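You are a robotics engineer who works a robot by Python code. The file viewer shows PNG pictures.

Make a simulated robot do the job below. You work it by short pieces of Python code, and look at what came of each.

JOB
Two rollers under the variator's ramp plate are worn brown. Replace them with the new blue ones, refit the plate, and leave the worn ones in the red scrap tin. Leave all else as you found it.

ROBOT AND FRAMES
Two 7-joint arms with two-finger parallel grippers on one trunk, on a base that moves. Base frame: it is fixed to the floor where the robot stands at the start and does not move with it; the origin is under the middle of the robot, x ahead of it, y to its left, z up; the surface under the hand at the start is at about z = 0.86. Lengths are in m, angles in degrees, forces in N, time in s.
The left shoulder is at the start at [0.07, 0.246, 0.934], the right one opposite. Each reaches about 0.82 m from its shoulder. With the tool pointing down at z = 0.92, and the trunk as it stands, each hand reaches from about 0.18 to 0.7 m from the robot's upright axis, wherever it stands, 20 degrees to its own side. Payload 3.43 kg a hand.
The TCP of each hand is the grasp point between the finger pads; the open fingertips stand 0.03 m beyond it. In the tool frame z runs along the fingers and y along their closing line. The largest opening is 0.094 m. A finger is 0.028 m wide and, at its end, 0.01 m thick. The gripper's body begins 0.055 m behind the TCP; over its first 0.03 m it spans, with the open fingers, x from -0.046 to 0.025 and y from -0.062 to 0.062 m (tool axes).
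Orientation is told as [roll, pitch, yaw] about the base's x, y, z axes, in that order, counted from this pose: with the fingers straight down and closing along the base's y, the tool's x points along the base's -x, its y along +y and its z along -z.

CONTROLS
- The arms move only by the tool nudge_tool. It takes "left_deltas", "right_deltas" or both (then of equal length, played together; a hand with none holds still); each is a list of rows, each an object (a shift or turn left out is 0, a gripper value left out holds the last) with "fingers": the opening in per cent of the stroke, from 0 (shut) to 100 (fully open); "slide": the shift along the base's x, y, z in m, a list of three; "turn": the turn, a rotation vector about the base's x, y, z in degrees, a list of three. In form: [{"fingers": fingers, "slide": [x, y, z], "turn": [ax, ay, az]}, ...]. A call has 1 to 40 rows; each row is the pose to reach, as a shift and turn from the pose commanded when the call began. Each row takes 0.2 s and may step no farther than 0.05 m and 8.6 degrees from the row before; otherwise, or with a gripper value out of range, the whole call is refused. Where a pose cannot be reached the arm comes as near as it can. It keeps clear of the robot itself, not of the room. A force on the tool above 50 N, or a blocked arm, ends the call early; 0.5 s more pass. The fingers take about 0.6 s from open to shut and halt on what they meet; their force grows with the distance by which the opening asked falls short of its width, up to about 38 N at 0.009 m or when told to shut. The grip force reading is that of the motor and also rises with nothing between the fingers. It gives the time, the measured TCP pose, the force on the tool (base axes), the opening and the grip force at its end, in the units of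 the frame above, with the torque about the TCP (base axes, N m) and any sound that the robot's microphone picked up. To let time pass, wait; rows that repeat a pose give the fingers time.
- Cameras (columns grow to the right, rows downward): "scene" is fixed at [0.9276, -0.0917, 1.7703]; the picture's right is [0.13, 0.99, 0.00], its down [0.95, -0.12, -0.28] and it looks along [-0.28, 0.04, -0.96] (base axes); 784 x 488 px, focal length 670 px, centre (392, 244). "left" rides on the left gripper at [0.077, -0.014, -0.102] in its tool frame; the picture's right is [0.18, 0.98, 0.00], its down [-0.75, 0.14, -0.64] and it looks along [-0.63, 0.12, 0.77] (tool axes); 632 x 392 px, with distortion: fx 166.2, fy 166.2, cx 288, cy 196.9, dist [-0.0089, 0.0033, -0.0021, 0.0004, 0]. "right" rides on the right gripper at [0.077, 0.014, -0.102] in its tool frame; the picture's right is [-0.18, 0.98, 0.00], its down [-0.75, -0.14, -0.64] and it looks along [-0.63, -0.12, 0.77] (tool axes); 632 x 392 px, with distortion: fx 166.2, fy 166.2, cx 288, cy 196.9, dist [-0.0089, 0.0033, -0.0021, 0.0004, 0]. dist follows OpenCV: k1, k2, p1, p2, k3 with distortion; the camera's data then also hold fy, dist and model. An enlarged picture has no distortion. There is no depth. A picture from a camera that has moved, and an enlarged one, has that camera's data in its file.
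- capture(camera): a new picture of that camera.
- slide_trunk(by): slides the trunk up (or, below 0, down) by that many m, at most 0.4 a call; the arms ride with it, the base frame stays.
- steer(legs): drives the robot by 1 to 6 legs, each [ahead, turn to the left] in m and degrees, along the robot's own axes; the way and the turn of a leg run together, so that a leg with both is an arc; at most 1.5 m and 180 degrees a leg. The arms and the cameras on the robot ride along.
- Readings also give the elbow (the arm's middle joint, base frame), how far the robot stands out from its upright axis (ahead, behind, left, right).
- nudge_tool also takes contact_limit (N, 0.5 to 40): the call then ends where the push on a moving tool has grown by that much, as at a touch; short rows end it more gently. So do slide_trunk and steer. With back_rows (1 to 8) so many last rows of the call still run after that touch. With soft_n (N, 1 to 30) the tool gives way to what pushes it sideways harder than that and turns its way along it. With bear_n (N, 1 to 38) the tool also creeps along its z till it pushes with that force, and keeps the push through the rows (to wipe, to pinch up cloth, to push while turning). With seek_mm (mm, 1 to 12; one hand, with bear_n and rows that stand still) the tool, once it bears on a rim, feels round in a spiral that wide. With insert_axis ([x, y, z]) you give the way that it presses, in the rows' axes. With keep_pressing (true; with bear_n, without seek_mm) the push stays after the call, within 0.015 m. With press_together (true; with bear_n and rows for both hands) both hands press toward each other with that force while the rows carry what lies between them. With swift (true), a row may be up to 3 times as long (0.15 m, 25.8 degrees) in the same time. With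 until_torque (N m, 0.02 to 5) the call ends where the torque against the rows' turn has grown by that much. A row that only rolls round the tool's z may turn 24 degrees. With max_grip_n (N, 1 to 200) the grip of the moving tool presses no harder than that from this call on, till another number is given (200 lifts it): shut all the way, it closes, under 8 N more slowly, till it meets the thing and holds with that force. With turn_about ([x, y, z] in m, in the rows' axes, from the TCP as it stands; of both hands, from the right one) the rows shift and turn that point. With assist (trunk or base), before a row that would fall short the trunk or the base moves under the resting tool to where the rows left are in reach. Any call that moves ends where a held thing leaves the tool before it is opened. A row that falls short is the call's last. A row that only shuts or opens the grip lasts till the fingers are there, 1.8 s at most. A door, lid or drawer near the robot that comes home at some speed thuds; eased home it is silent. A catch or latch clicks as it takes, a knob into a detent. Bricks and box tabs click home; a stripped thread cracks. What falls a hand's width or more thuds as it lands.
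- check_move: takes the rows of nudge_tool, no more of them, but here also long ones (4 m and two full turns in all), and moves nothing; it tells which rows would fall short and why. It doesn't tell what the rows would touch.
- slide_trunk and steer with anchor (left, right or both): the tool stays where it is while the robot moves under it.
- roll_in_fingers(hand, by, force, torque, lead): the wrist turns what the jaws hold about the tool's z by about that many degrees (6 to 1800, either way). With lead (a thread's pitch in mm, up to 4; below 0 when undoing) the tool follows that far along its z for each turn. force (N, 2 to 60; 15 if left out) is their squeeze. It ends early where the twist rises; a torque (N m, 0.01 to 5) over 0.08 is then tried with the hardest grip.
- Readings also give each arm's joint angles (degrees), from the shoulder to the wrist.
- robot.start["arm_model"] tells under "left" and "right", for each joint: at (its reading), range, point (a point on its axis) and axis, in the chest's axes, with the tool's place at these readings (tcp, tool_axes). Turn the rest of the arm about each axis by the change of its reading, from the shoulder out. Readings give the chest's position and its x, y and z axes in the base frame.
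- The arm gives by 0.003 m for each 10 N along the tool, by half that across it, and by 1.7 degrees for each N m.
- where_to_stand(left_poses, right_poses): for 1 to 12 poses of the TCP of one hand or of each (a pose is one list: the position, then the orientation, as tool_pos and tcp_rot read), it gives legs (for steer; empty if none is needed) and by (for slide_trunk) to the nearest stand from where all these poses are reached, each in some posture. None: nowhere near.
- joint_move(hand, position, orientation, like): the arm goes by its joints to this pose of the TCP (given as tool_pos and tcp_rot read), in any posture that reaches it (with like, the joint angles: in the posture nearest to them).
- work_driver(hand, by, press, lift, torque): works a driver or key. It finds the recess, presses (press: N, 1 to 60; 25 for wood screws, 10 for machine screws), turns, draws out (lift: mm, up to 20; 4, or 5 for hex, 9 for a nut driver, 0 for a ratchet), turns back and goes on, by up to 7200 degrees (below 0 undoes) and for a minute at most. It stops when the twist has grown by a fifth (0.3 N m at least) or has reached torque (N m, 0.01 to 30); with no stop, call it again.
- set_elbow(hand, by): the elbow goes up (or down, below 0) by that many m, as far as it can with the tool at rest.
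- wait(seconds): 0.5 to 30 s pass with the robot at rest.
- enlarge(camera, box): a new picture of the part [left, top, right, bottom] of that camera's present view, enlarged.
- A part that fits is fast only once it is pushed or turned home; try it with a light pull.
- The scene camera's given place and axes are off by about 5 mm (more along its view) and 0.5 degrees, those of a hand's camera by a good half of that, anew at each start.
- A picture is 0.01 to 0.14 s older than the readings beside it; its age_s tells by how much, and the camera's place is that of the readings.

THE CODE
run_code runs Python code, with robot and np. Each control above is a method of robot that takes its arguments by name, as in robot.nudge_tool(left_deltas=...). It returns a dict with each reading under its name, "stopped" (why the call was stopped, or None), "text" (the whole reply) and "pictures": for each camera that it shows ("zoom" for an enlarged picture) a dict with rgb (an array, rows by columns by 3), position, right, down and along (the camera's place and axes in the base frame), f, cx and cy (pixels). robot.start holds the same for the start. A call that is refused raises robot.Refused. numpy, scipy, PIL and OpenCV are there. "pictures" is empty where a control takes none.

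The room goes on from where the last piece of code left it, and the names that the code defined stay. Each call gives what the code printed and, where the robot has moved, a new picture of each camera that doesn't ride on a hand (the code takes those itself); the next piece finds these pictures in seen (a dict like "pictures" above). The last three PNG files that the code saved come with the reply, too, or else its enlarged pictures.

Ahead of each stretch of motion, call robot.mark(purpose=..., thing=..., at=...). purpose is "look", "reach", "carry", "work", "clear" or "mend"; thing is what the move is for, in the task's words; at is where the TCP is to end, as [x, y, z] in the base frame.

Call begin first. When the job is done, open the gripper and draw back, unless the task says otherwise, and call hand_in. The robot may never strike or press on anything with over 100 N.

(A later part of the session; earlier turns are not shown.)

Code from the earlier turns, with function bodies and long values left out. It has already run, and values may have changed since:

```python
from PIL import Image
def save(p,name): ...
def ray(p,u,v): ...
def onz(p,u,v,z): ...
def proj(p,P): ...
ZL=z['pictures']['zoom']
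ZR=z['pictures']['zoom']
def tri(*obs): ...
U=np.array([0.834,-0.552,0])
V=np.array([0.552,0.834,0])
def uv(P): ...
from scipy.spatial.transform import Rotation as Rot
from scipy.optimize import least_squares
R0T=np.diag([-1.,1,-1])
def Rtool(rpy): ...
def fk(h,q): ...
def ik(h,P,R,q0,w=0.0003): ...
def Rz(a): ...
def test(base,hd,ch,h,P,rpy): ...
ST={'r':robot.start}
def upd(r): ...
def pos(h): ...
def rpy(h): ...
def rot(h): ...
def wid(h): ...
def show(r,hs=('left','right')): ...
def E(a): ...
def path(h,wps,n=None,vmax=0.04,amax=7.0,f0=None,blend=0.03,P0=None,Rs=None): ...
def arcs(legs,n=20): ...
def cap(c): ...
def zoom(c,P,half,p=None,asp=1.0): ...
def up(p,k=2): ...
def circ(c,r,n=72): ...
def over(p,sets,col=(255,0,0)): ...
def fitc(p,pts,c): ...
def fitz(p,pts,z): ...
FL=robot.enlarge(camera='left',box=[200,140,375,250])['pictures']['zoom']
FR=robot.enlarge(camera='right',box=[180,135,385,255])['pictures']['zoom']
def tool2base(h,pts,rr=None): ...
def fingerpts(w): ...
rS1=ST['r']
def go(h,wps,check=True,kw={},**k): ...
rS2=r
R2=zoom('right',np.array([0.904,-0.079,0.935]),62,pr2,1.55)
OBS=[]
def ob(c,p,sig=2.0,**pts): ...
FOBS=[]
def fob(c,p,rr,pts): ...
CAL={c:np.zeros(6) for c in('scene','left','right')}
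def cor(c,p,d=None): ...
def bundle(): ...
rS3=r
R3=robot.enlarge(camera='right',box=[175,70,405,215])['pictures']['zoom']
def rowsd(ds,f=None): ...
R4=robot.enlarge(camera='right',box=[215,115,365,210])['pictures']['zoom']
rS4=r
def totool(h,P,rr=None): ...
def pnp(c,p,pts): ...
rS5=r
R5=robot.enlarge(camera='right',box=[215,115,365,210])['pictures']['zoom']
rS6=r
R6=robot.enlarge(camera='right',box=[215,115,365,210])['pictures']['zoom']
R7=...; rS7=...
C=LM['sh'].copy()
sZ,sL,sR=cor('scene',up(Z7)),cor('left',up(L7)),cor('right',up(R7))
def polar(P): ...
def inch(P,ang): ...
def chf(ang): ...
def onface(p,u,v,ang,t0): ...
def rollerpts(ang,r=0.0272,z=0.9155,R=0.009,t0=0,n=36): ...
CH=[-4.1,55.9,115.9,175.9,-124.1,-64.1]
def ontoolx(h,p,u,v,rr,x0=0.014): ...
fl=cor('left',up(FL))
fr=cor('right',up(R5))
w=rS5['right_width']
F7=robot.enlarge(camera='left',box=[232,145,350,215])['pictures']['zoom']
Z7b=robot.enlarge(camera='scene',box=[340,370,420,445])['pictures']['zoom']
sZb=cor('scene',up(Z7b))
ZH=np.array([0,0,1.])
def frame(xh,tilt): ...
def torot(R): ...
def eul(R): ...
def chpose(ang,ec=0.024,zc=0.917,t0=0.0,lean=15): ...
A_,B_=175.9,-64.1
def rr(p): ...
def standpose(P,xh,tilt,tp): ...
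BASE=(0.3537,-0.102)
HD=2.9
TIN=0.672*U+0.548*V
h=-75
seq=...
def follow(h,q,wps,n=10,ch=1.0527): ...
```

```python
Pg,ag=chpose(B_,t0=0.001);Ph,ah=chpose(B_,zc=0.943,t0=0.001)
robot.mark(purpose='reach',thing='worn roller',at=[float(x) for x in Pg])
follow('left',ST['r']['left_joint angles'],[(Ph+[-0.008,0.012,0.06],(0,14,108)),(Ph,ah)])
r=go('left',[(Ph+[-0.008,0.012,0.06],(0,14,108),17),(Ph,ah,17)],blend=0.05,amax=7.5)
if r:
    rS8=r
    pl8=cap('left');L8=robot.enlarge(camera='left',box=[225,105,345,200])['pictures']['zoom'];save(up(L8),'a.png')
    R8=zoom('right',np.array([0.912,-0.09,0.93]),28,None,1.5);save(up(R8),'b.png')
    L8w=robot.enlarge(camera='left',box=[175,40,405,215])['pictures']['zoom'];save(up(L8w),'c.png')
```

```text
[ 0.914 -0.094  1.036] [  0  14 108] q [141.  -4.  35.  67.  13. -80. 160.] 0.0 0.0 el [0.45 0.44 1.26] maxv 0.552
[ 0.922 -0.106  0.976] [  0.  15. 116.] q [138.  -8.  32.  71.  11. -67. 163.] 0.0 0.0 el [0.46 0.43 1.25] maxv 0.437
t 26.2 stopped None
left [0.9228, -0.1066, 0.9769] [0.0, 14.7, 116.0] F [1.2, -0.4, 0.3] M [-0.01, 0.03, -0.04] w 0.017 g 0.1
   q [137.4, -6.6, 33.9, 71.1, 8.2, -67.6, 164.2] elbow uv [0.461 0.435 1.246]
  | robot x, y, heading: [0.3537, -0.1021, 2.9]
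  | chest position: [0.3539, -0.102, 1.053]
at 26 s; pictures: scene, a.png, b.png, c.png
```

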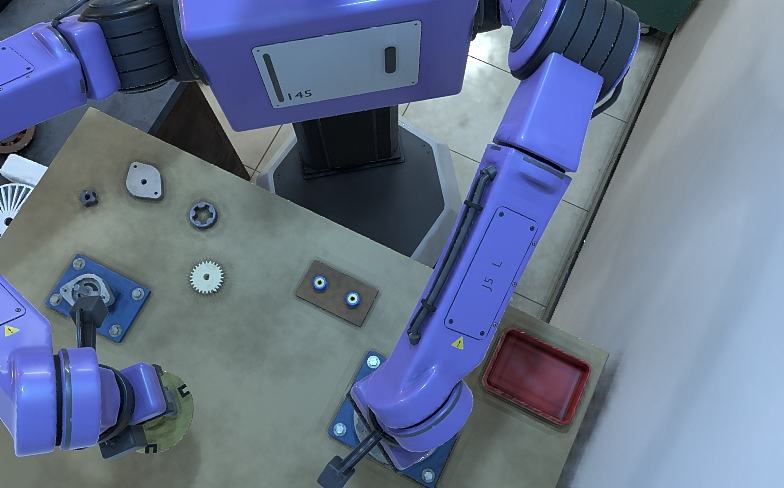

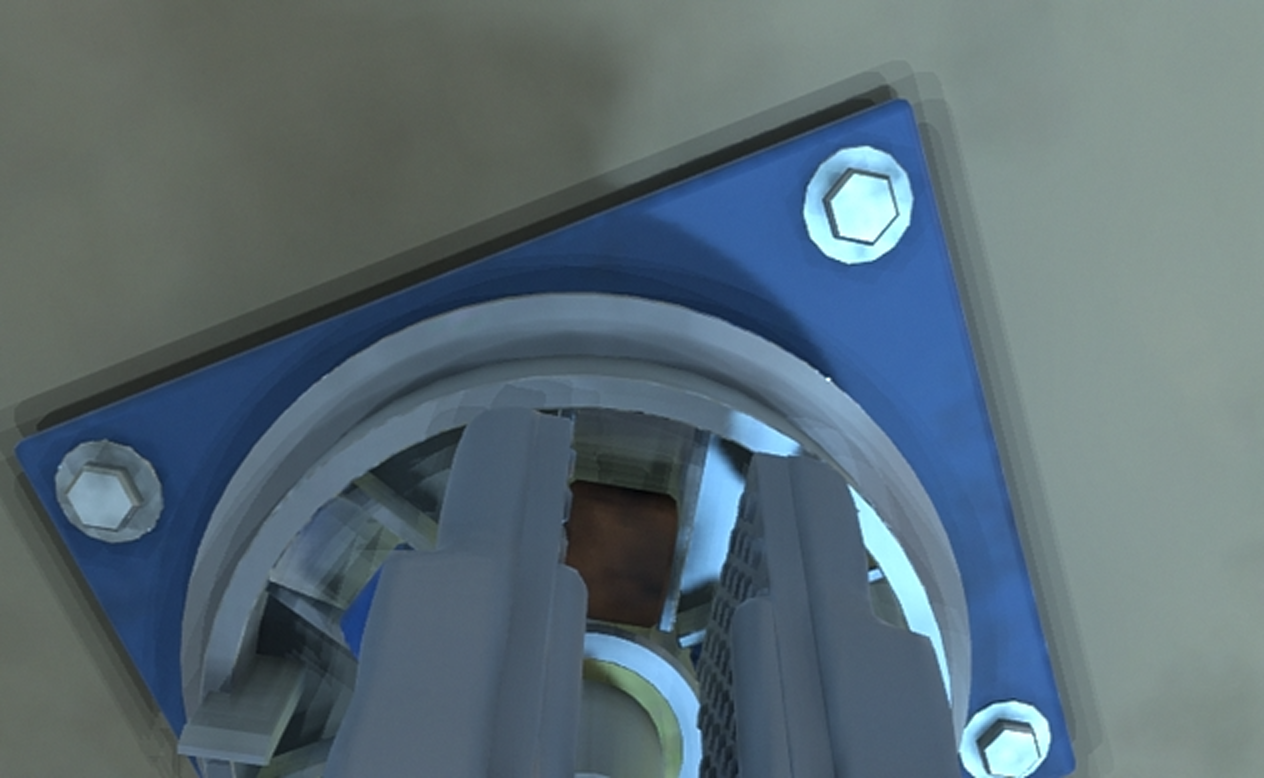

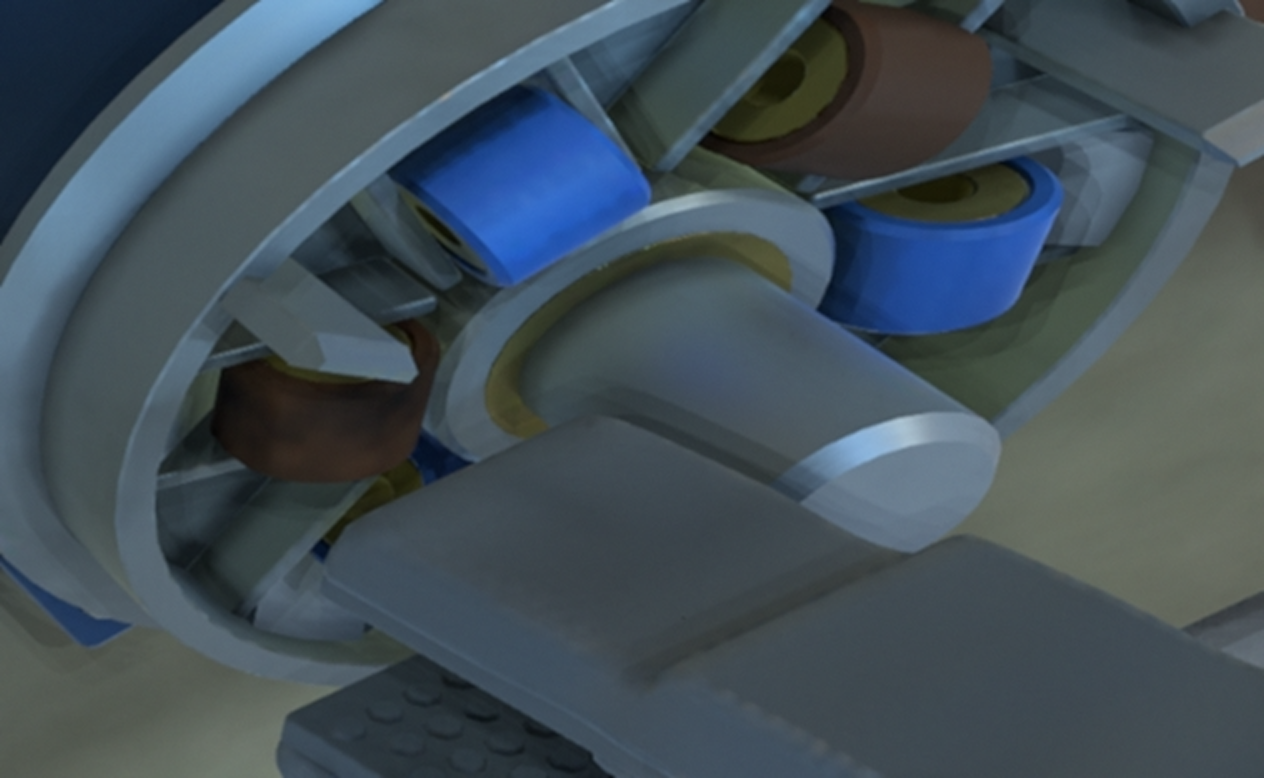

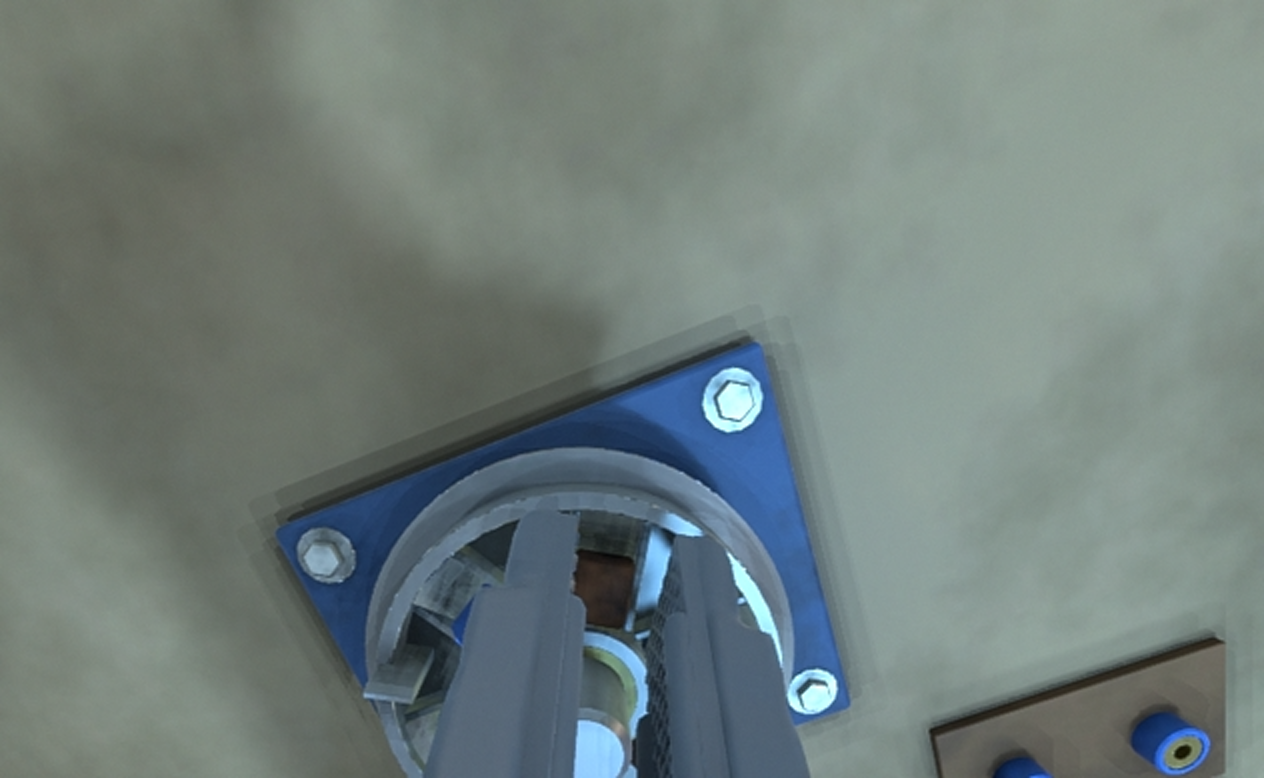

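```python
ob('left',up(L8),2.5,b3=(863,206),b4=(101,498),b1=(1010,748),w5=(667,626),w4=(683,643))
ob('left',up(L8w),2.0,b3=(735,400),b4=(320,558),b1=(815,693),r1=(1183,752))
fob('left',up(L8),rS8,{(1,-1):(573,419),(1,1):(753,453)})
fob('left',up(F7),rS7,{(1,-1):(351,110),(1,1):(858,201),(-1,1):(770,480)})
LM=bundle();C=LM['sh'].copy()
s8=cor('left',up(L8))
print('w5',totool('left',onz(s8,667,626,LM['w5'][2])),inch(onz(s8,667,626,LM['w5'][2]),B_))
print('wall',[inch(onz(s8,u,v,LM['w5'][2]),B_) for u,v in[(667,626),(685,530),(703,433)]])
print('roller -t edge',[inch(onz(s8,u,v,z_),B_) for u,v,z_ in[(678,520,0.9215),(668,580,0.924),(660,618,0.92)]])
def fingers3d(h,rr=None,w=None,shift=(0,0,0)):
    rr=ST['r'] if rr is None else rr;w=rr[h+'_width'] if w is None else w;o=[]
    for s in(-1,1):
        for x in np.linspace(-.014,.014,15): o.append((x,s*(w/2+0.0012),0.03))
        for x in np.linspace(-.012,.012,13): o.append((x,s*(w/2+0.0105),0.027))
        for x in(-.014,.014):
            for z in np.linspace(0,.03,11): o.append((x,s*(w/2+0.0012),z))
    return tool2base(h,o,rr)+shift
print('corner',inch(tool2base('left',[(-.014,0,.03)])[0],B_))
Image.fromarray(over(cor('right',up(R8)),[fingers3d('left'),circ(C,0.009)])).save('a.png')
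Image.fromarray(over(s8,[fingers3d('left'),rollerpts(B_,r=0.027,R=0.0085,z=0.9155),circ([*C[:2],0.921],0.047)])).save('b.png')
```

```text
cost 32.37333531065315 max 4.428430019278987
scene [ 0.0035  0.0023  0.0058 -0.0063 -0.003   0.0036] [0.003  0.0034 0.0024 0.0037 0.0034 0.0025]
left [ 0.0008 -0.0034  0.006  -0.0025  0.0041 -0.0028] [0.0003 0.0006 0.0014 0.0027 0.0018 0.0018]
right [ 0.0037 -0.0041  0.0023 -0.0068  0.0008 -0.0039] [0.0005 0.0007 0.0012 0.0038 0.0024 0.0024]
finger [0.0138 0.0298 0.0007]
b1 [ 0.8351 -0.1045  0.8701] [0.0005 0.0005 0.0014]
b2 [0.9051 0.0008 0.8689] [0.0005 0.0005 0.0016]
b3 [ 0.9149 -0.1579  0.8706] [0.0005 0.0005 0.0014]
b4 [ 0.9852 -0.0529  0.8705] [0.0006 0.0005 0.0017]
bolt [ 0.7014 -0.4119  0.8678] [0.0013 0.0012 0.0023]
cover [ 0.5393 -0.3978  0.8688] [0.0012 0.0012 0.0024]
gA1 [ 0.9014 -0.1135  0.9264] [0.0005 0.0004 0.0015]
gA2 [ 0.9133 -0.1143  0.927 ] [0.0006 0.0004 0.0014]
gB1 [ 0.8769 -0.064   0.9257] [0.0005 0.0005 0.0015]
gB2 [ 0.8834 -0.0545  0.9281] [0.0005 0.0005 0.0017]
gC1 [ 0.9441 -0.0685  0.9261] [0.0006 0.0005 0.0014]
gC2 [ 0.939  -0.0577  0.9254] [0.0006 0.0005 0.0014]
gear [ 0.6893 -0.3179  0.8654] [0.0011 0.001  0.0022]
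r1 [ 0.7208 -0.1631  0.8768] [0.0006 0.0006 0.0013]
r2 [ 0.7486 -0.1215  0.8767] [0.0006 0.0005 0.0013]
sh [ 0.9097 -0.0787  0.9471] [0.0005 0.0004 0.0012]
w1 [ 0.8918 -0.0862  0.9121] [0.0005 0.0005 0.0013]
w2 [ 0.8942 -0.0666  0.9118] [0.0005 0.0005 0.0013]
w3 [ 0.8924 -0.0885  0.9125] [0.0006 0.0005 0.0014]
w4 [ 0.9072 -0.0982  0.9124] [0.0005 0.0005 0.0014]
w5 [ 0.91   -0.0985  0.912 ] [0.0005 0.0005 0.0013]
w5 [-0.0288  0.0076  0.0595] [ 0.0181 -0.0081  0.912 ]
wall [array([ 0.0181, -0.0081,  0.912 ]), array([ 0.0317, -0.0079,  0.912 ]), array([ 0.0446, -0.0077,  0.912 ])]
roller -t edge [array([ 0.0354, -0.0057,  0.9215]), array([ 0.0283, -0.0056,  0.924 ]), array([ 0.0218, -0.006 ,  0.92  ])]
corner [ 0.0249 -0.0004  0.9443]
at 26 s; pictures: a.png, b.png
```

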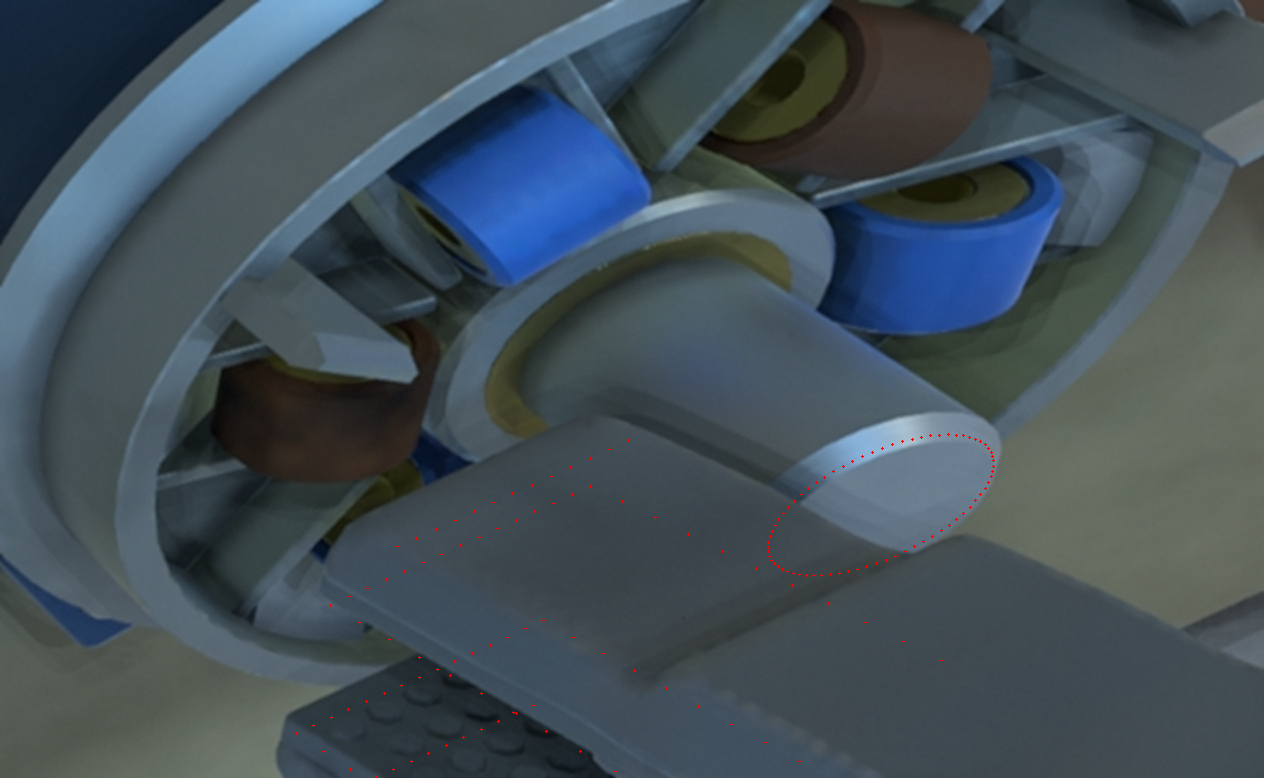

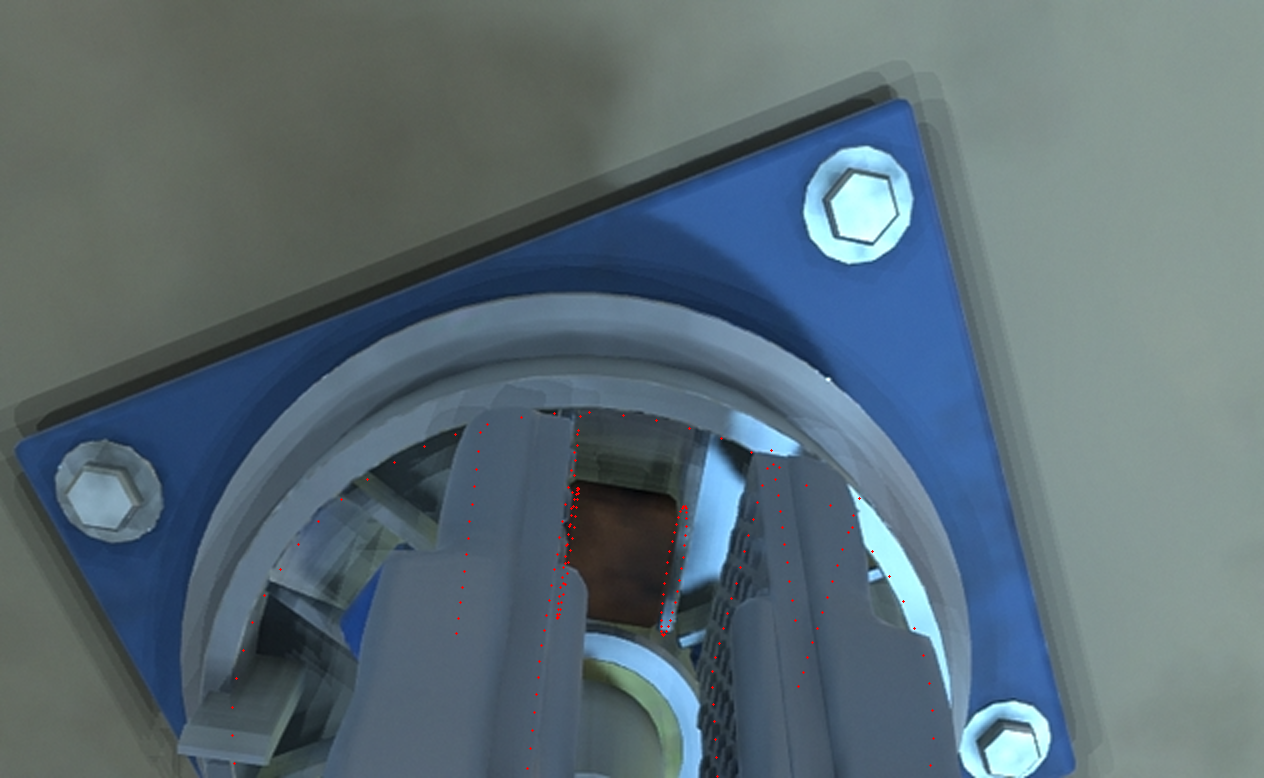

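```python
FOBS=[f if len(f)==8 else (f[0],)+f for f in FOBS]   # (camera, hand, pic, reading, sx, sy, u, v)
def fob(c,p,rr,pts,h=None):
    for (sx,sy),(u,v) in pts.items(): FOBS.append((c,h or c,{k:v_ for k,v_ in p.items() if k!='rgb'},rr,sx,sy,u,v))
fob('right',up(R8),rS8,{(1,-1):(288,717)},'left')
fob('right',up(R4),rS4,{(1,-1):(343,398),(1,1):(766,326)})
ob('right',up(R4),2.5,sh=(569,596),gA1=(323,245),gA2=(261,341),gB1=(869,322),gC1=(491,709),gC2=(585,717))
ob('right',up(R8),4,w1=(664,166),w2=(817,202),w4=(448,285),w5=(436,300))
GROUPS=[['b1','b2','b3','b4'],['gA1','gA2','gB1','gB2','gC1','gC2'],['w1','w2','w3','w4','w5'],['r1','r2']]
VW={}
def key(c,p): return (c,tuple(np.round(p['position'],4)))
def bundle(verbose=True):
    names=sorted({o[2] for o in OBS});X0=[LM[n] if n in LM else tri(*[(o[1],o[3],o[4]) for o in OBS if o[2]==n])[0] for n in names]
    views=sorted({key(o[0],o[1]) for o in OBS if o[0]!='scene'});nv=len(views);lab=[]
    def f(x):
        Cc=dict(scene=x[:6],left=x[6:12],right=x[12:18]);g=x[18:23];Vw=x[23:23+6*nv].reshape(-1,6);X=x[23+6*nv:].reshape(-1,3);res=[];lab.clear();cache={}
        for c,p,n,u,v,s in OBS:
            kk=(key(c,p),p['f'],p['cx'])
            if kk not in cache: cache[kk]=cor(c,p,Cc[c] if c=='scene' else Cc[c]+Vw[views.index(key(c,p))])
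            res+=list((proj(cache[kk],X[names.index(n)])-[u,v])/s);lab.extend([(c,n,u,v)]*2)
        for c,h,p,rr,sx,sy,u,v in FOBS:
            w=rr[h+'_width'];P=tool2base(h,[(sx*g[0],sy*(w/2*(1+g[4])+g[2 if h=='left' else 3]),g[1])],rr)[0]
            d=Cc[c] if c==h else Cc[c]+Vw[views.index(key(c,p))]
            res+=list((proj(cor(c,p,d),P)-[u,v])/(3 if c==h else 8));lab.extend([('F',c,h,sx,sy,u,v)]*2)
        for G in GROUPS:
            zz=np.array([X[names.index(n)][2] for n in G]);res+=list((zz-zz.mean())/0.0003)
        res+=list(x[:3]/0.005)+list(x[3:6]/0.008)+list(x[6:9]/0.003)+list(x[9:12]/0.005)+list(x[12:15]/0.003)+list(x[15:18]/0.005)
        res+=list((g-[0.0135,0.03,0.0005,0.0005,0])/[0.001,0.0005,0.001,0.001,0.005])+list((Vw/([0.0006]*3+[0.0012]*3)).ravel())
        return np.array(res)
    x0=np.r_[CAL['scene'],CAL['left'],CAL['right'],0.0135,0.03,0.0005,0.0005,0,np.zeros(6*nv),np.ravel(X0)]
    s=least_squares(f,x0,x_scale=0.001,loss='soft_l1',max_nfev=25);x=s.x;sd=np.sqrt(np.diag(np.linalg.inv(s.jac.T@s.jac)))
    CAL.update(scene=x[:6],left=x[6:12],right=x[12:18]);print('cost',s.cost,'max',np.abs(s.fun).max())
    VW.update(zip(views,x[23:23+6*nv].reshape(-1,6)));res=f(x)
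    for l,e in zip(lab,res):
        if abs(e)>1.5: print('  res',l,round(e,1))
    for i,c in enumerate(('scene','left','right')):print(c,CAL[c],sd[6*i:6*i+6])
    print('finger',x[18:23]);L=dict(zip(names,x[23+6*nv:].reshape(-1,3)))
    if verbose:
        for k in views: print(k[0],np.array(k[1]),VW[k])
        for n,e in zip(names,sd[23+6*nv:].reshape(-1,3)):
            if n in('sh','b1','w5','gA1','r1','r2'):print(n,L[n],e)
    return L
def corv(c,p): return cor(c,p,CAL[c]+VW.get(key(c,p),0))
LM=bundle();C=LM['sh'].copy()
```

```text
cost 52.62695780678084 max 5.293840857747644
  res ('F', 'left', 'left', 1, -1, 472, 99) 2.5
  res ('F', 'left', 'left', 1, 1, 806, 158) 2.4
  res ('F', 'right', 'right', 1, 1, 753, 417) 2.1
  res ('F', 'left', 'left', 1, -1, 573, 419) 3.6
  res ('F', 'left', 'left', 1, 1, 753, 453) 4.6
  res ('F', 'left', 'left', 1, -1, 351, 110) -1.9
  res ('F', 'left', 'left', -1, 1, 770, 480) -1.7
  res ('F', 'right', 'right', 1, -1, 343, 398) 2.5
  res ('F', 'right', 'right', 1, -1, 343, 398) -5.3
  res ('F', 'right', 'right', 1, 1, 766, 326) 1.7
  res ('F', 'right', 'right', 1, 1, 766, 326) -5.2
scene [ 0.003   0.0016  0.0054 -0.0067 -0.0023  0.0028] [0.0029 0.0033 0.0023 0.0036 0.0033 0.0025]
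left [ 0.0008 -0.0034  0.0052 -0.0042  0.004  -0.0033] [0.0003 0.0006 0.0013 0.0028 0.0019 0.0019]
right [ 0.0039 -0.0049  0.0011 -0.011   0.001  -0.0024] [0.0004 0.0007 0.0011 0.0036 0.0024 0.0022]
finger [0.0138 0.0297 0.0008 0.0008 0.0002]
left [0.4828 0.212  1.2292] [ 0.0001  0.0002  0.0002 -0.0003  0.0005 -0.0002]
left [0.6444 0.1598 1.2233] [ 0.0001  0.0003 -0.0001 -0.0003  0.0002 -0.0005]
left [0.6459 0.1607 1.2225] [-0.0002 -0.0002 -0.0001  0.0003 -0.0004  0.0002]
left [ 0.9569 -0.1433  1.0936] [ 0.0003  0.0003  0.0002 -0.0003  0.0001  0.0004]
right [ 0.4223 -0.2914  1.2352] [-0.0002  0.0001  0.     -0.0001 -0.0003 -0.0001]
right [ 0.7495 -0.2782  1.204 ] [-0.0001 -0.0003 -0.0001  0.0003 -0.     -0.0003]
right [ 0.7908 -0.357   1.1317] [ 0.0001 -0.     -0.0001  0.0001  0.0002  0.    ]
right [ 0.7913 -0.3574  1.1314] [-0.0001 -0.     -0.      0.     -0.0001 -0.0001]
right [ 0.8387 -0.1225  1.1081] [-0.0001  0.001   0.0003 -0.0011 -0.      0.0002]
right [ 0.844  -0.1221  1.06  ] [-0.0003 -0.0006  0.0001  0.0003 -0.0001  0.0001]
right [ 0.8442 -0.1232  1.0698] [-0.      0.0009  0.     -0.0003  0.     -0.0002]
b1 [ 0.8351 -0.1042  0.8714] [0.0005 0.0005 0.0012]
gA1 [ 0.9011 -0.1133  0.9274] [0.0005 0.0005 0.0012]
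r1 [ 0.7209 -0.1629  0.878 ] [0.0007 0.0006 0.0012]
r2 [ 0.7487 -0.1213  0.878 ] [0.0006 0.0005 0.0012]
sh [ 0.9095 -0.0785  0.9485] [0.0005 0.0004 0.0011]
w5 [ 0.9098 -0.0983  0.9135] [0.0005 0.0005 0.0011]
at 26 s; pictures: none, as the robot has not moved
```

```python
MOUNT={}
for h in('left','right'):
    for i in range(2):
        z=robot.capture(camera=h);p=z['pictures'][h]
        print([k for k in z.keys()][:6],z.get(h+'_tool_pos'),z.get(h+'_tcp_rot'),p['position'],z.get(h+'_width'))
print(rS8['left_tool_pos'],rS8['left_tcp_rot'],rS8['right_tool_pos'])
for h,lst in dict(left=[(ZL,robot.start),(FL,rS1),(F7,rS7),(L8,rS8)],right=[(ZR,robot.start),(FR,rS1),(R2,rS2),(R3,rS3),(R4,rS4),(R5,rS5),(R6,rS6),(R7,rS7),(R8,rS8)]).items():
    for p,rr_ in lst:
        R=Rtool(rr_[h+'_tcp_rot']);print(h,totool(h,p['position'],rr_),R.T@p['right'],R.T@p['along'])
```

```text
['stopped', 'text', 'taken', 'pictures'] None None [ 0.9569 -0.1433  1.0936] None
['stopped', 'text', 'taken', 'pictures'] None None [ 0.9569 -0.1433  1.0936] None
['stopped', 'text', 'taken', 'pictures'] None None [ 0.7913 -0.3574  1.1314] None
['stopped', 'text', 'taken', 'pictures'] None None [ 0.7913 -0.3574  1.1314] None
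[0.9228, -0.1066, 0.9769] [0.0, 14.7, 116.0] [0.8685, -0.3503, 1.0275]
left [ 0.0766 -0.0157 -0.1021] [ 0.1848  0.9828 -0.0001] [-0.6302  0.1186  0.7673]
left [ 0.0785 -0.0139 -0.1022] [0.1842 0.9829 0.0012] [-0.632   0.1177  0.7659]
left [ 0.0771 -0.0132 -0.1016] [0.1833 0.983  0.0021] [-0.6321  0.1162  0.7662]
left [ 0.076  -0.0146 -0.1007] [0.1837 0.983  0.0018] [-0.6296  0.1162  0.7683]
right [ 0.0791  0.0164 -0.1007] [-0.1852  0.9827  0.0012] [-0.6309 -0.1198  0.7666]
right [ 0.0762  0.0146 -0.1022] [-0.1839  0.983  -0.0006] [-0.6302 -0.1173  0.7675]
right [ 0.0776  0.0151 -0.1028] [-0.182   0.9833 -0.0001] [-0.6325 -0.117   0.7657]
right [ 0.0764  0.0146 -0.1007] [-0.1843  0.9829 -0.0011] [-0.6321 -0.1176  0.7659]
right [ 0.0758  0.0138 -0.1038] [-0.1848  0.9827 -0.0008] [-0.631  -0.118   0.7667]
right [ 0.0783  0.015  -0.1027] [-0.1829  0.9832  0.    ] [-0.6302 -0.1172  0.7675]
right [ 0.0782  0.0154 -0.1018] [-0.1846  0.9828  0.0012] [-0.6301 -0.1193  0.7673]
right [ 0.0765  0.0134 -0.1038] [-0.1836  0.983   0.0023] [-0.6306 -0.1195  0.7667]
right [ 0.0764  0.0133 -0.1039] [-0.1834  0.9831  0.0018] [-0.6305 -0.119   0.767 ]
at 26 s; pictures: none, as the robot has not moved
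```

```python
def mkmount(s):
    r_=np.array([s*0.1838,0.983,0]);a=np.array([-0.631,s*0.118,0.7668]);r_/=np.linalg.norm(r_);a-=r_*(a@r_);a/=np.linalg.norm(a)
    return np.array([0.0772,-s*0.0144,-0.1022]),np.c_[r_,np.cross(a,r_),a]
MOUNT=dict(left=mkmount(1),right=mkmount(-1))
def toolof(h,p,w=None,dv=None):
    """reading-like dict from a picture's own pose (plus view correction dv)"""
    q=cor(h,p,np.zeros(6) if dv is None else dv);R=np.c_[q['right'],q['down'],q['along']]@MOUNT[h][1].T
    return {h+'_tool_pos':q['position']-R@MOUNT[h][0],h+'_tcp_rot':eul(R),h+'_width':w}
NF=[]
for c,h,p,rr_,sx,sy,u,v in FOBS:
    src=p if c==h else L8
    NF.append((c,h,p,toolof(h,src,rr_[h+'_width']),sx,sy,u,v))
FOBS=NF
LM=bundle();C=LM['sh'].copy()
t8=toolof('left',L8,0.017,VW[key('left',L8)]);print(t8)
print('corner',inch(tool2base('left',[(-.014,0,.03)],t8)[0],B_))
s8=corv('left',up(L8))
print('wall',[inch(onz(s8,u,v,LM['w5'][2]),B_) for u,v in[(667,626),(685,530),(703,433)]])
Image.fromarray(over(corv('right',up(R8)),[fingers3d('left',t8),circ(C,0.009)])).save('a.png')
```

```text
cost 28.59061374878155 max 1.8776873619462533
scene [ 0.004   0.0021  0.0057 -0.0063 -0.0032  0.0029] [0.0031 0.0033 0.0023 0.0036 0.0035 0.0025]
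left [ 0.0015 -0.0035  0.0056 -0.0038  0.0033 -0.0036] [0.0003 0.0007 0.0013 0.0027 0.0018 0.0019]
right [ 0.0042 -0.004   0.0016 -0.0085  0.001  -0.0035] [0.0004 0.0007 0.0011 0.0035 0.0024 0.0022]
finger [ 0.0139  0.0296  0.0007  0.0008 -0.0001]
left [0.4828 0.212  1.2292] [ 0.0001  0.0001  0.0002 -0.0002  0.0005 -0.0002]
left [0.6444 0.1598 1.2233] [ 0.0001  0.0003 -0.0001 -0.0003  0.0002 -0.0005]
left [0.6459 0.1607 1.2225] [-0.0002 -0.0002 -0.0002  0.0003 -0.0005  0.0002]
left [ 0.9569 -0.1433  1.0936] [-0.0002  0.0004  0.0001 -0.0004 -0.0002  0.0003]
right [ 0.4223 -0.2914  1.2352] [-0.0003  0.0001 -0.     -0.0002 -0.0005 -0.0001]
right [ 0.7495 -0.2782  1.204 ] [-0.0002 -0.0003 -0.0001  0.0004 -0.0001 -0.0003]
right [ 0.7908 -0.357   1.1317] [ 0.0001 -0.0001 -0.0002  0.0002  0.0003 -0.0001]
right [ 0.7913 -0.3574  1.1314] [-0.0001 -0.0002 -0.      0.0002 -0.     -0.0002]
right [ 0.8387 -0.1225  1.1081] [-0.0002  0.0006  0.0004 -0.001  -0.0001  0.0003]
right [ 0.844  -0.1221  1.06  ] [-0.0004 -0.0011  0.      0.0003 -0.0002  0.0001]
right [ 0.8442 -0.1232  1.0698] [-0.0001  0.0004  0.     -0.0002 -0.     -0.0001]
b1 [ 0.835 -0.104  0.871] [0.0005 0.0005 0.0013]
gA1 [ 0.9012 -0.1131  0.9271] [0.0005 0.0004 0.0013]
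r1 [ 0.7208 -0.1627  0.8776] [0.0006 0.0006 0.0013]
r2 [ 0.7487 -0.1211  0.8776] [0.0006 0.0005 0.0013]
sh [ 0.9095 -0.0782  0.9481] [0.0005 0.0004 0.0012]
w5 [ 0.9098 -0.0981  0.9131] [0.0005 0.0005 0.0012]
{'left_tool_pos': array([ 0.9228, -0.1053,  0.9751]), 'left_tcp_rot': array([ -0.1273,  14.7871, 115.9688]), 'left_width': 0.017}
corner [0.0244 0.0001 0.9425]
wall [array([ 0.0183, -0.0084,  0.9131]), array([ 0.0319, -0.0082,  0.9131]), array([ 0.0448, -0.008 ,  0.9131])]
at 26 s; pictures: a.png
```

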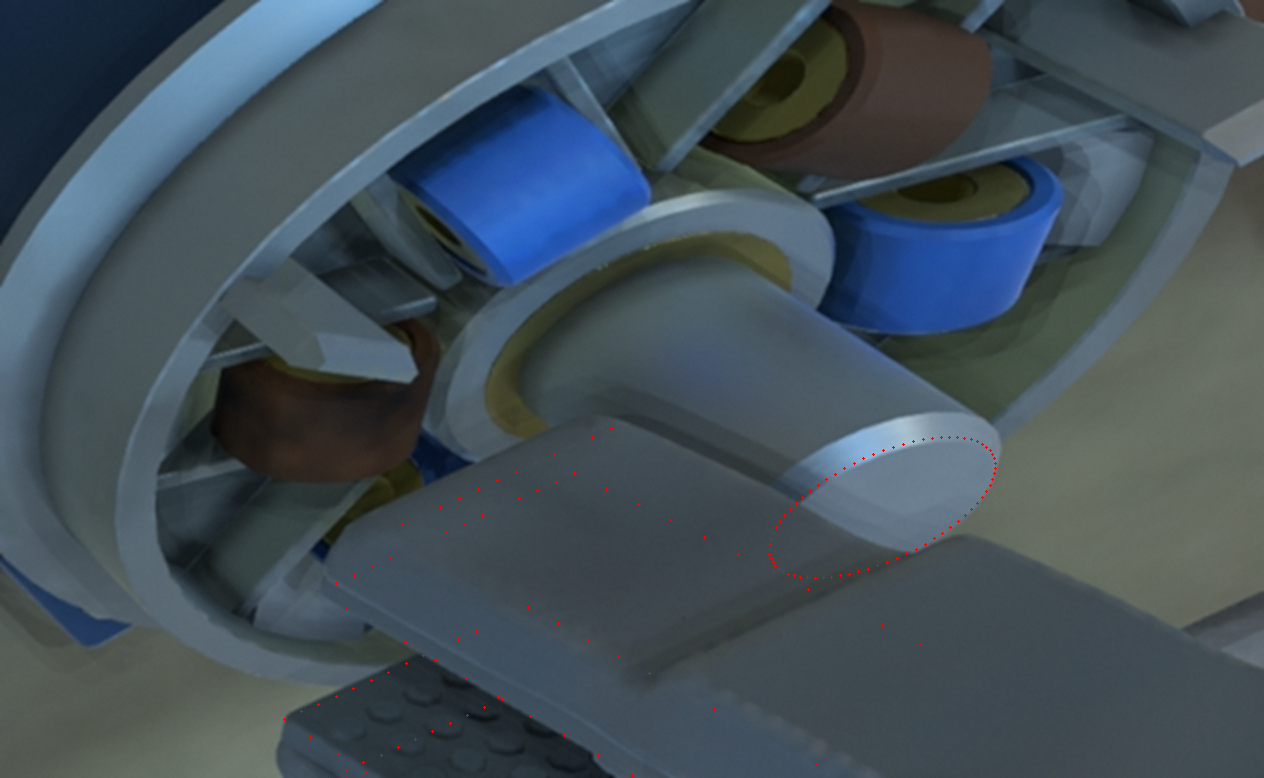

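```python
eB,tB=chf(B_)
zs=[0.003,0.007,0.0105,0.013,0.015,0.017,0.019,0.021,0.023,0.025,0.0265]
ds=[tB*0.0018*min(1,(i+1)/2)-ZH*z_ for i,z_ in enumerate(zs)]
r=upd(robot.nudge_tool(left_deltas=rowsd(ds),contact_limit=4));show(r,('left',));rS9=r
L9=robot.enlarge(camera='left',box=[225,105,345,200])['pictures']['zoom'];save(up(L9),'a.png')
R9=zoom('right',np.array([0.914,-0.095,0.922]),22,None,1.5);save(up(R9),'b.png')
```

```text
t 28.9 stopped None
left [0.9233, -0.1048, 0.9499] [0.0, 14.7, 116.0] F [-0.4, 0.2, 0.4] M [0.02, 0.0, -0.01] w 0.017 g 0.0
   q [135.5, -7.2, 32.8, 72.4, 7.1, -63.6, 162.4] elbow uv [0.469 0.439 1.243]
  | robot x, y, heading: [0.3537, -0.1021, 2.9]
  | chest position: [0.3539, -0.102, 1.053]
at 29 s; pictures: scene, a.png, b.png
```

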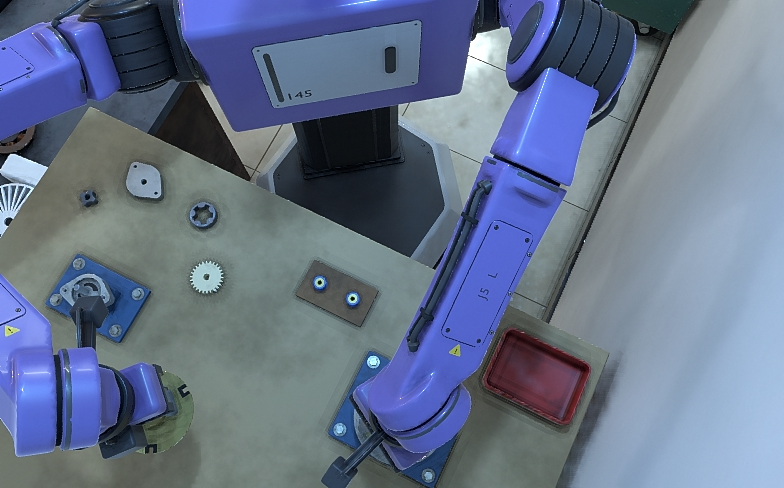

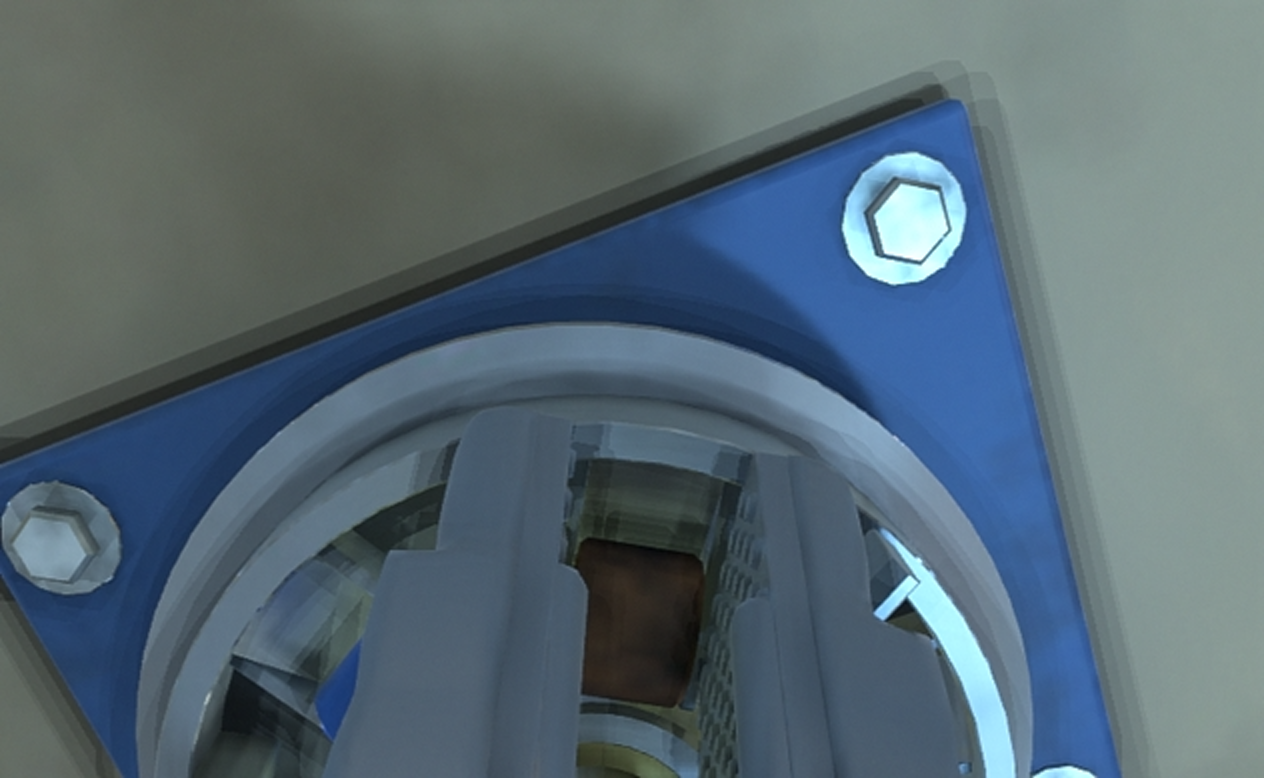

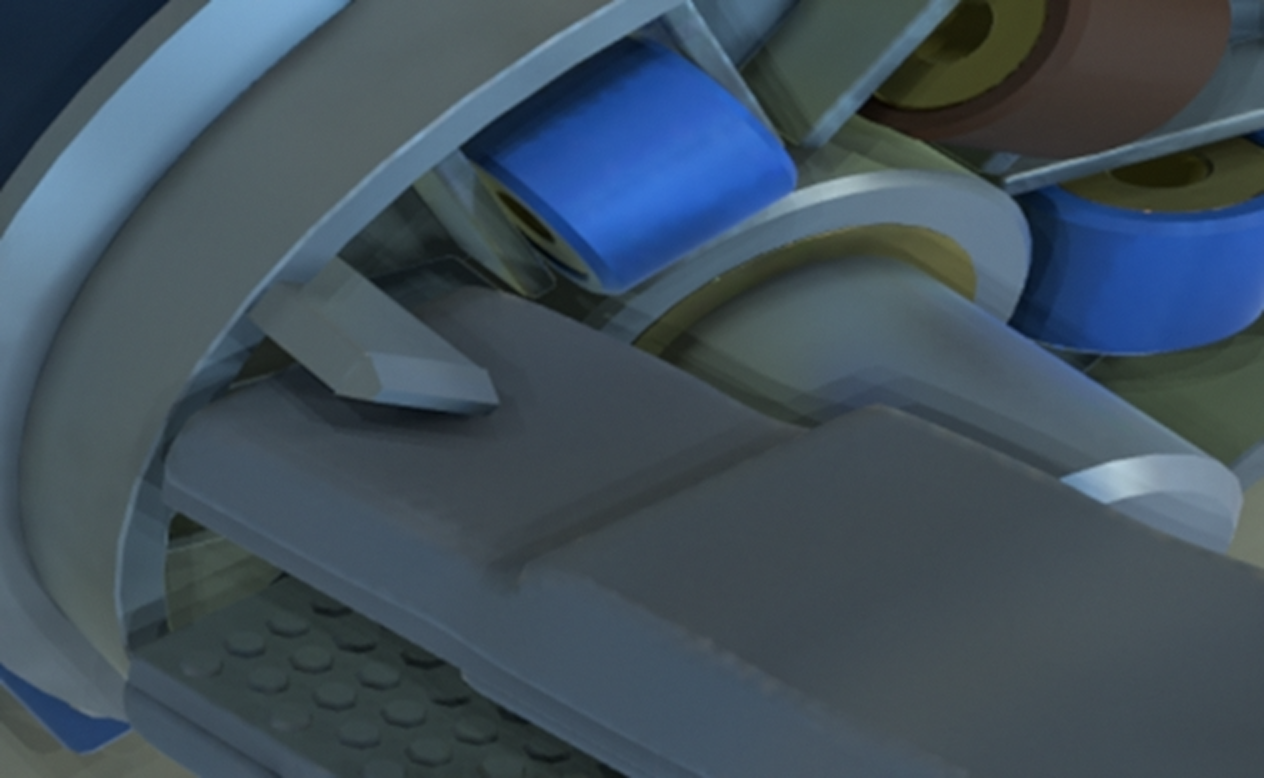

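```python
def locate(h,p,pts,w=None):
    """true tool pose from known landmarks in a hand picture"""
    def f(t):
        q=cor(h,p,CAL[h]+np.r_[t,0,0,0])
        return np.r_[np.ravel([proj(q,LM[n])-uv_ for n,uv_ in pts.items()])/2.0,t/0.0008]
    s=least_squares(f,np.zeros(3),x_scale=0.001);VW[key(h,p)]=np.r_[s.x,0,0,0]
    print('locate',s.x,'res',np.abs(s.fun).max().round(2));return toolof(h,p,w,VW[key(h,p)])
t9=locate('left',up(L9),dict(b3=(910,220),b4=(50,546)),0.017)
print('corner',inch(tool2base('left',[(-.014,0,.03)],t9)[0],B_))
robot.mark(purpose='work',thing='worn roller',at=[0.923,-0.105,0.95])
d=list(-tB*0.0007)
r=upd(robot.nudge_tool(left_deltas=rowsd([d,d,d],0),max_grip_n=15));show(r,('left',))
L10=robot.enlarge(camera='left',box=[225,105,345,200])['pictures']['zoom'];save(up(L10),'a.png')
if 0.010<r['left_width']<0.016:
    robot.mark(purpose='carry',thing='worn roller',at=[0.923,-0.105,0.978])
    r=upd(robot.nudge_tool(left_deltas=rowsd([ZH*z_ for z_ in(0.002,0.006,0.011,0.016,0.021,0.026)]),contact_limit=8));show(r,('left',));rS11=r
    L11=robot.enlarge(camera='left',box=[225,105,345,200])['pictures']['zoom'];save(up(L11),'b.png')
    R11=zoom('right',np.array([0.914,-0.095,0.932]),26,None,1.5);save(up(R11),'c.png')
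```

```text
locate [-0.0006 -0.0002  0.0001] res 0.79
corner [0.0242 0.0015 0.9163]
t 29.8 stopped None
left [0.9235, -0.1057, 0.9496] [0.0, 14.7, 116.1] F [-0.3, -0.3, 0.5] M [-0.01, 0.02, 0.06] w 0.0133 g 13.4
   q [135.4, -7.3, 32.8, 72.2, 7.2, -63.8, 162.5] elbow uv [0.467 0.438 1.238]
  | left_mean force: [-0.33, -0.17, 0.62]
  | right_mean force: [0.11, -0.06, -1.56]
  | robot x, y, heading: [0.3536, -0.1021, 2.9]
  | chest position: [0.3537, -0.1021, 1.053]
t 31.5 stopped None
left [0.9215, -0.1049, 0.9769] [0.0, 14.8, 115.9] F [0.0, -0.1, 0.4] M [-0.01, 0.01, 0.0] w 0.0133 g 13.3
   q [137.4, -6.9, 33.4, 70.8, 9.0, -67.7, 163.7] elbow uv [0.459 0.432 1.247]
  | robot x, y, heading: [0.3537, -0.1021, 2.9]
  | chest position: [0.3539, -0.1021, 1.053]
at 32 s; pictures: scene, a.png, b.png, c.png
```

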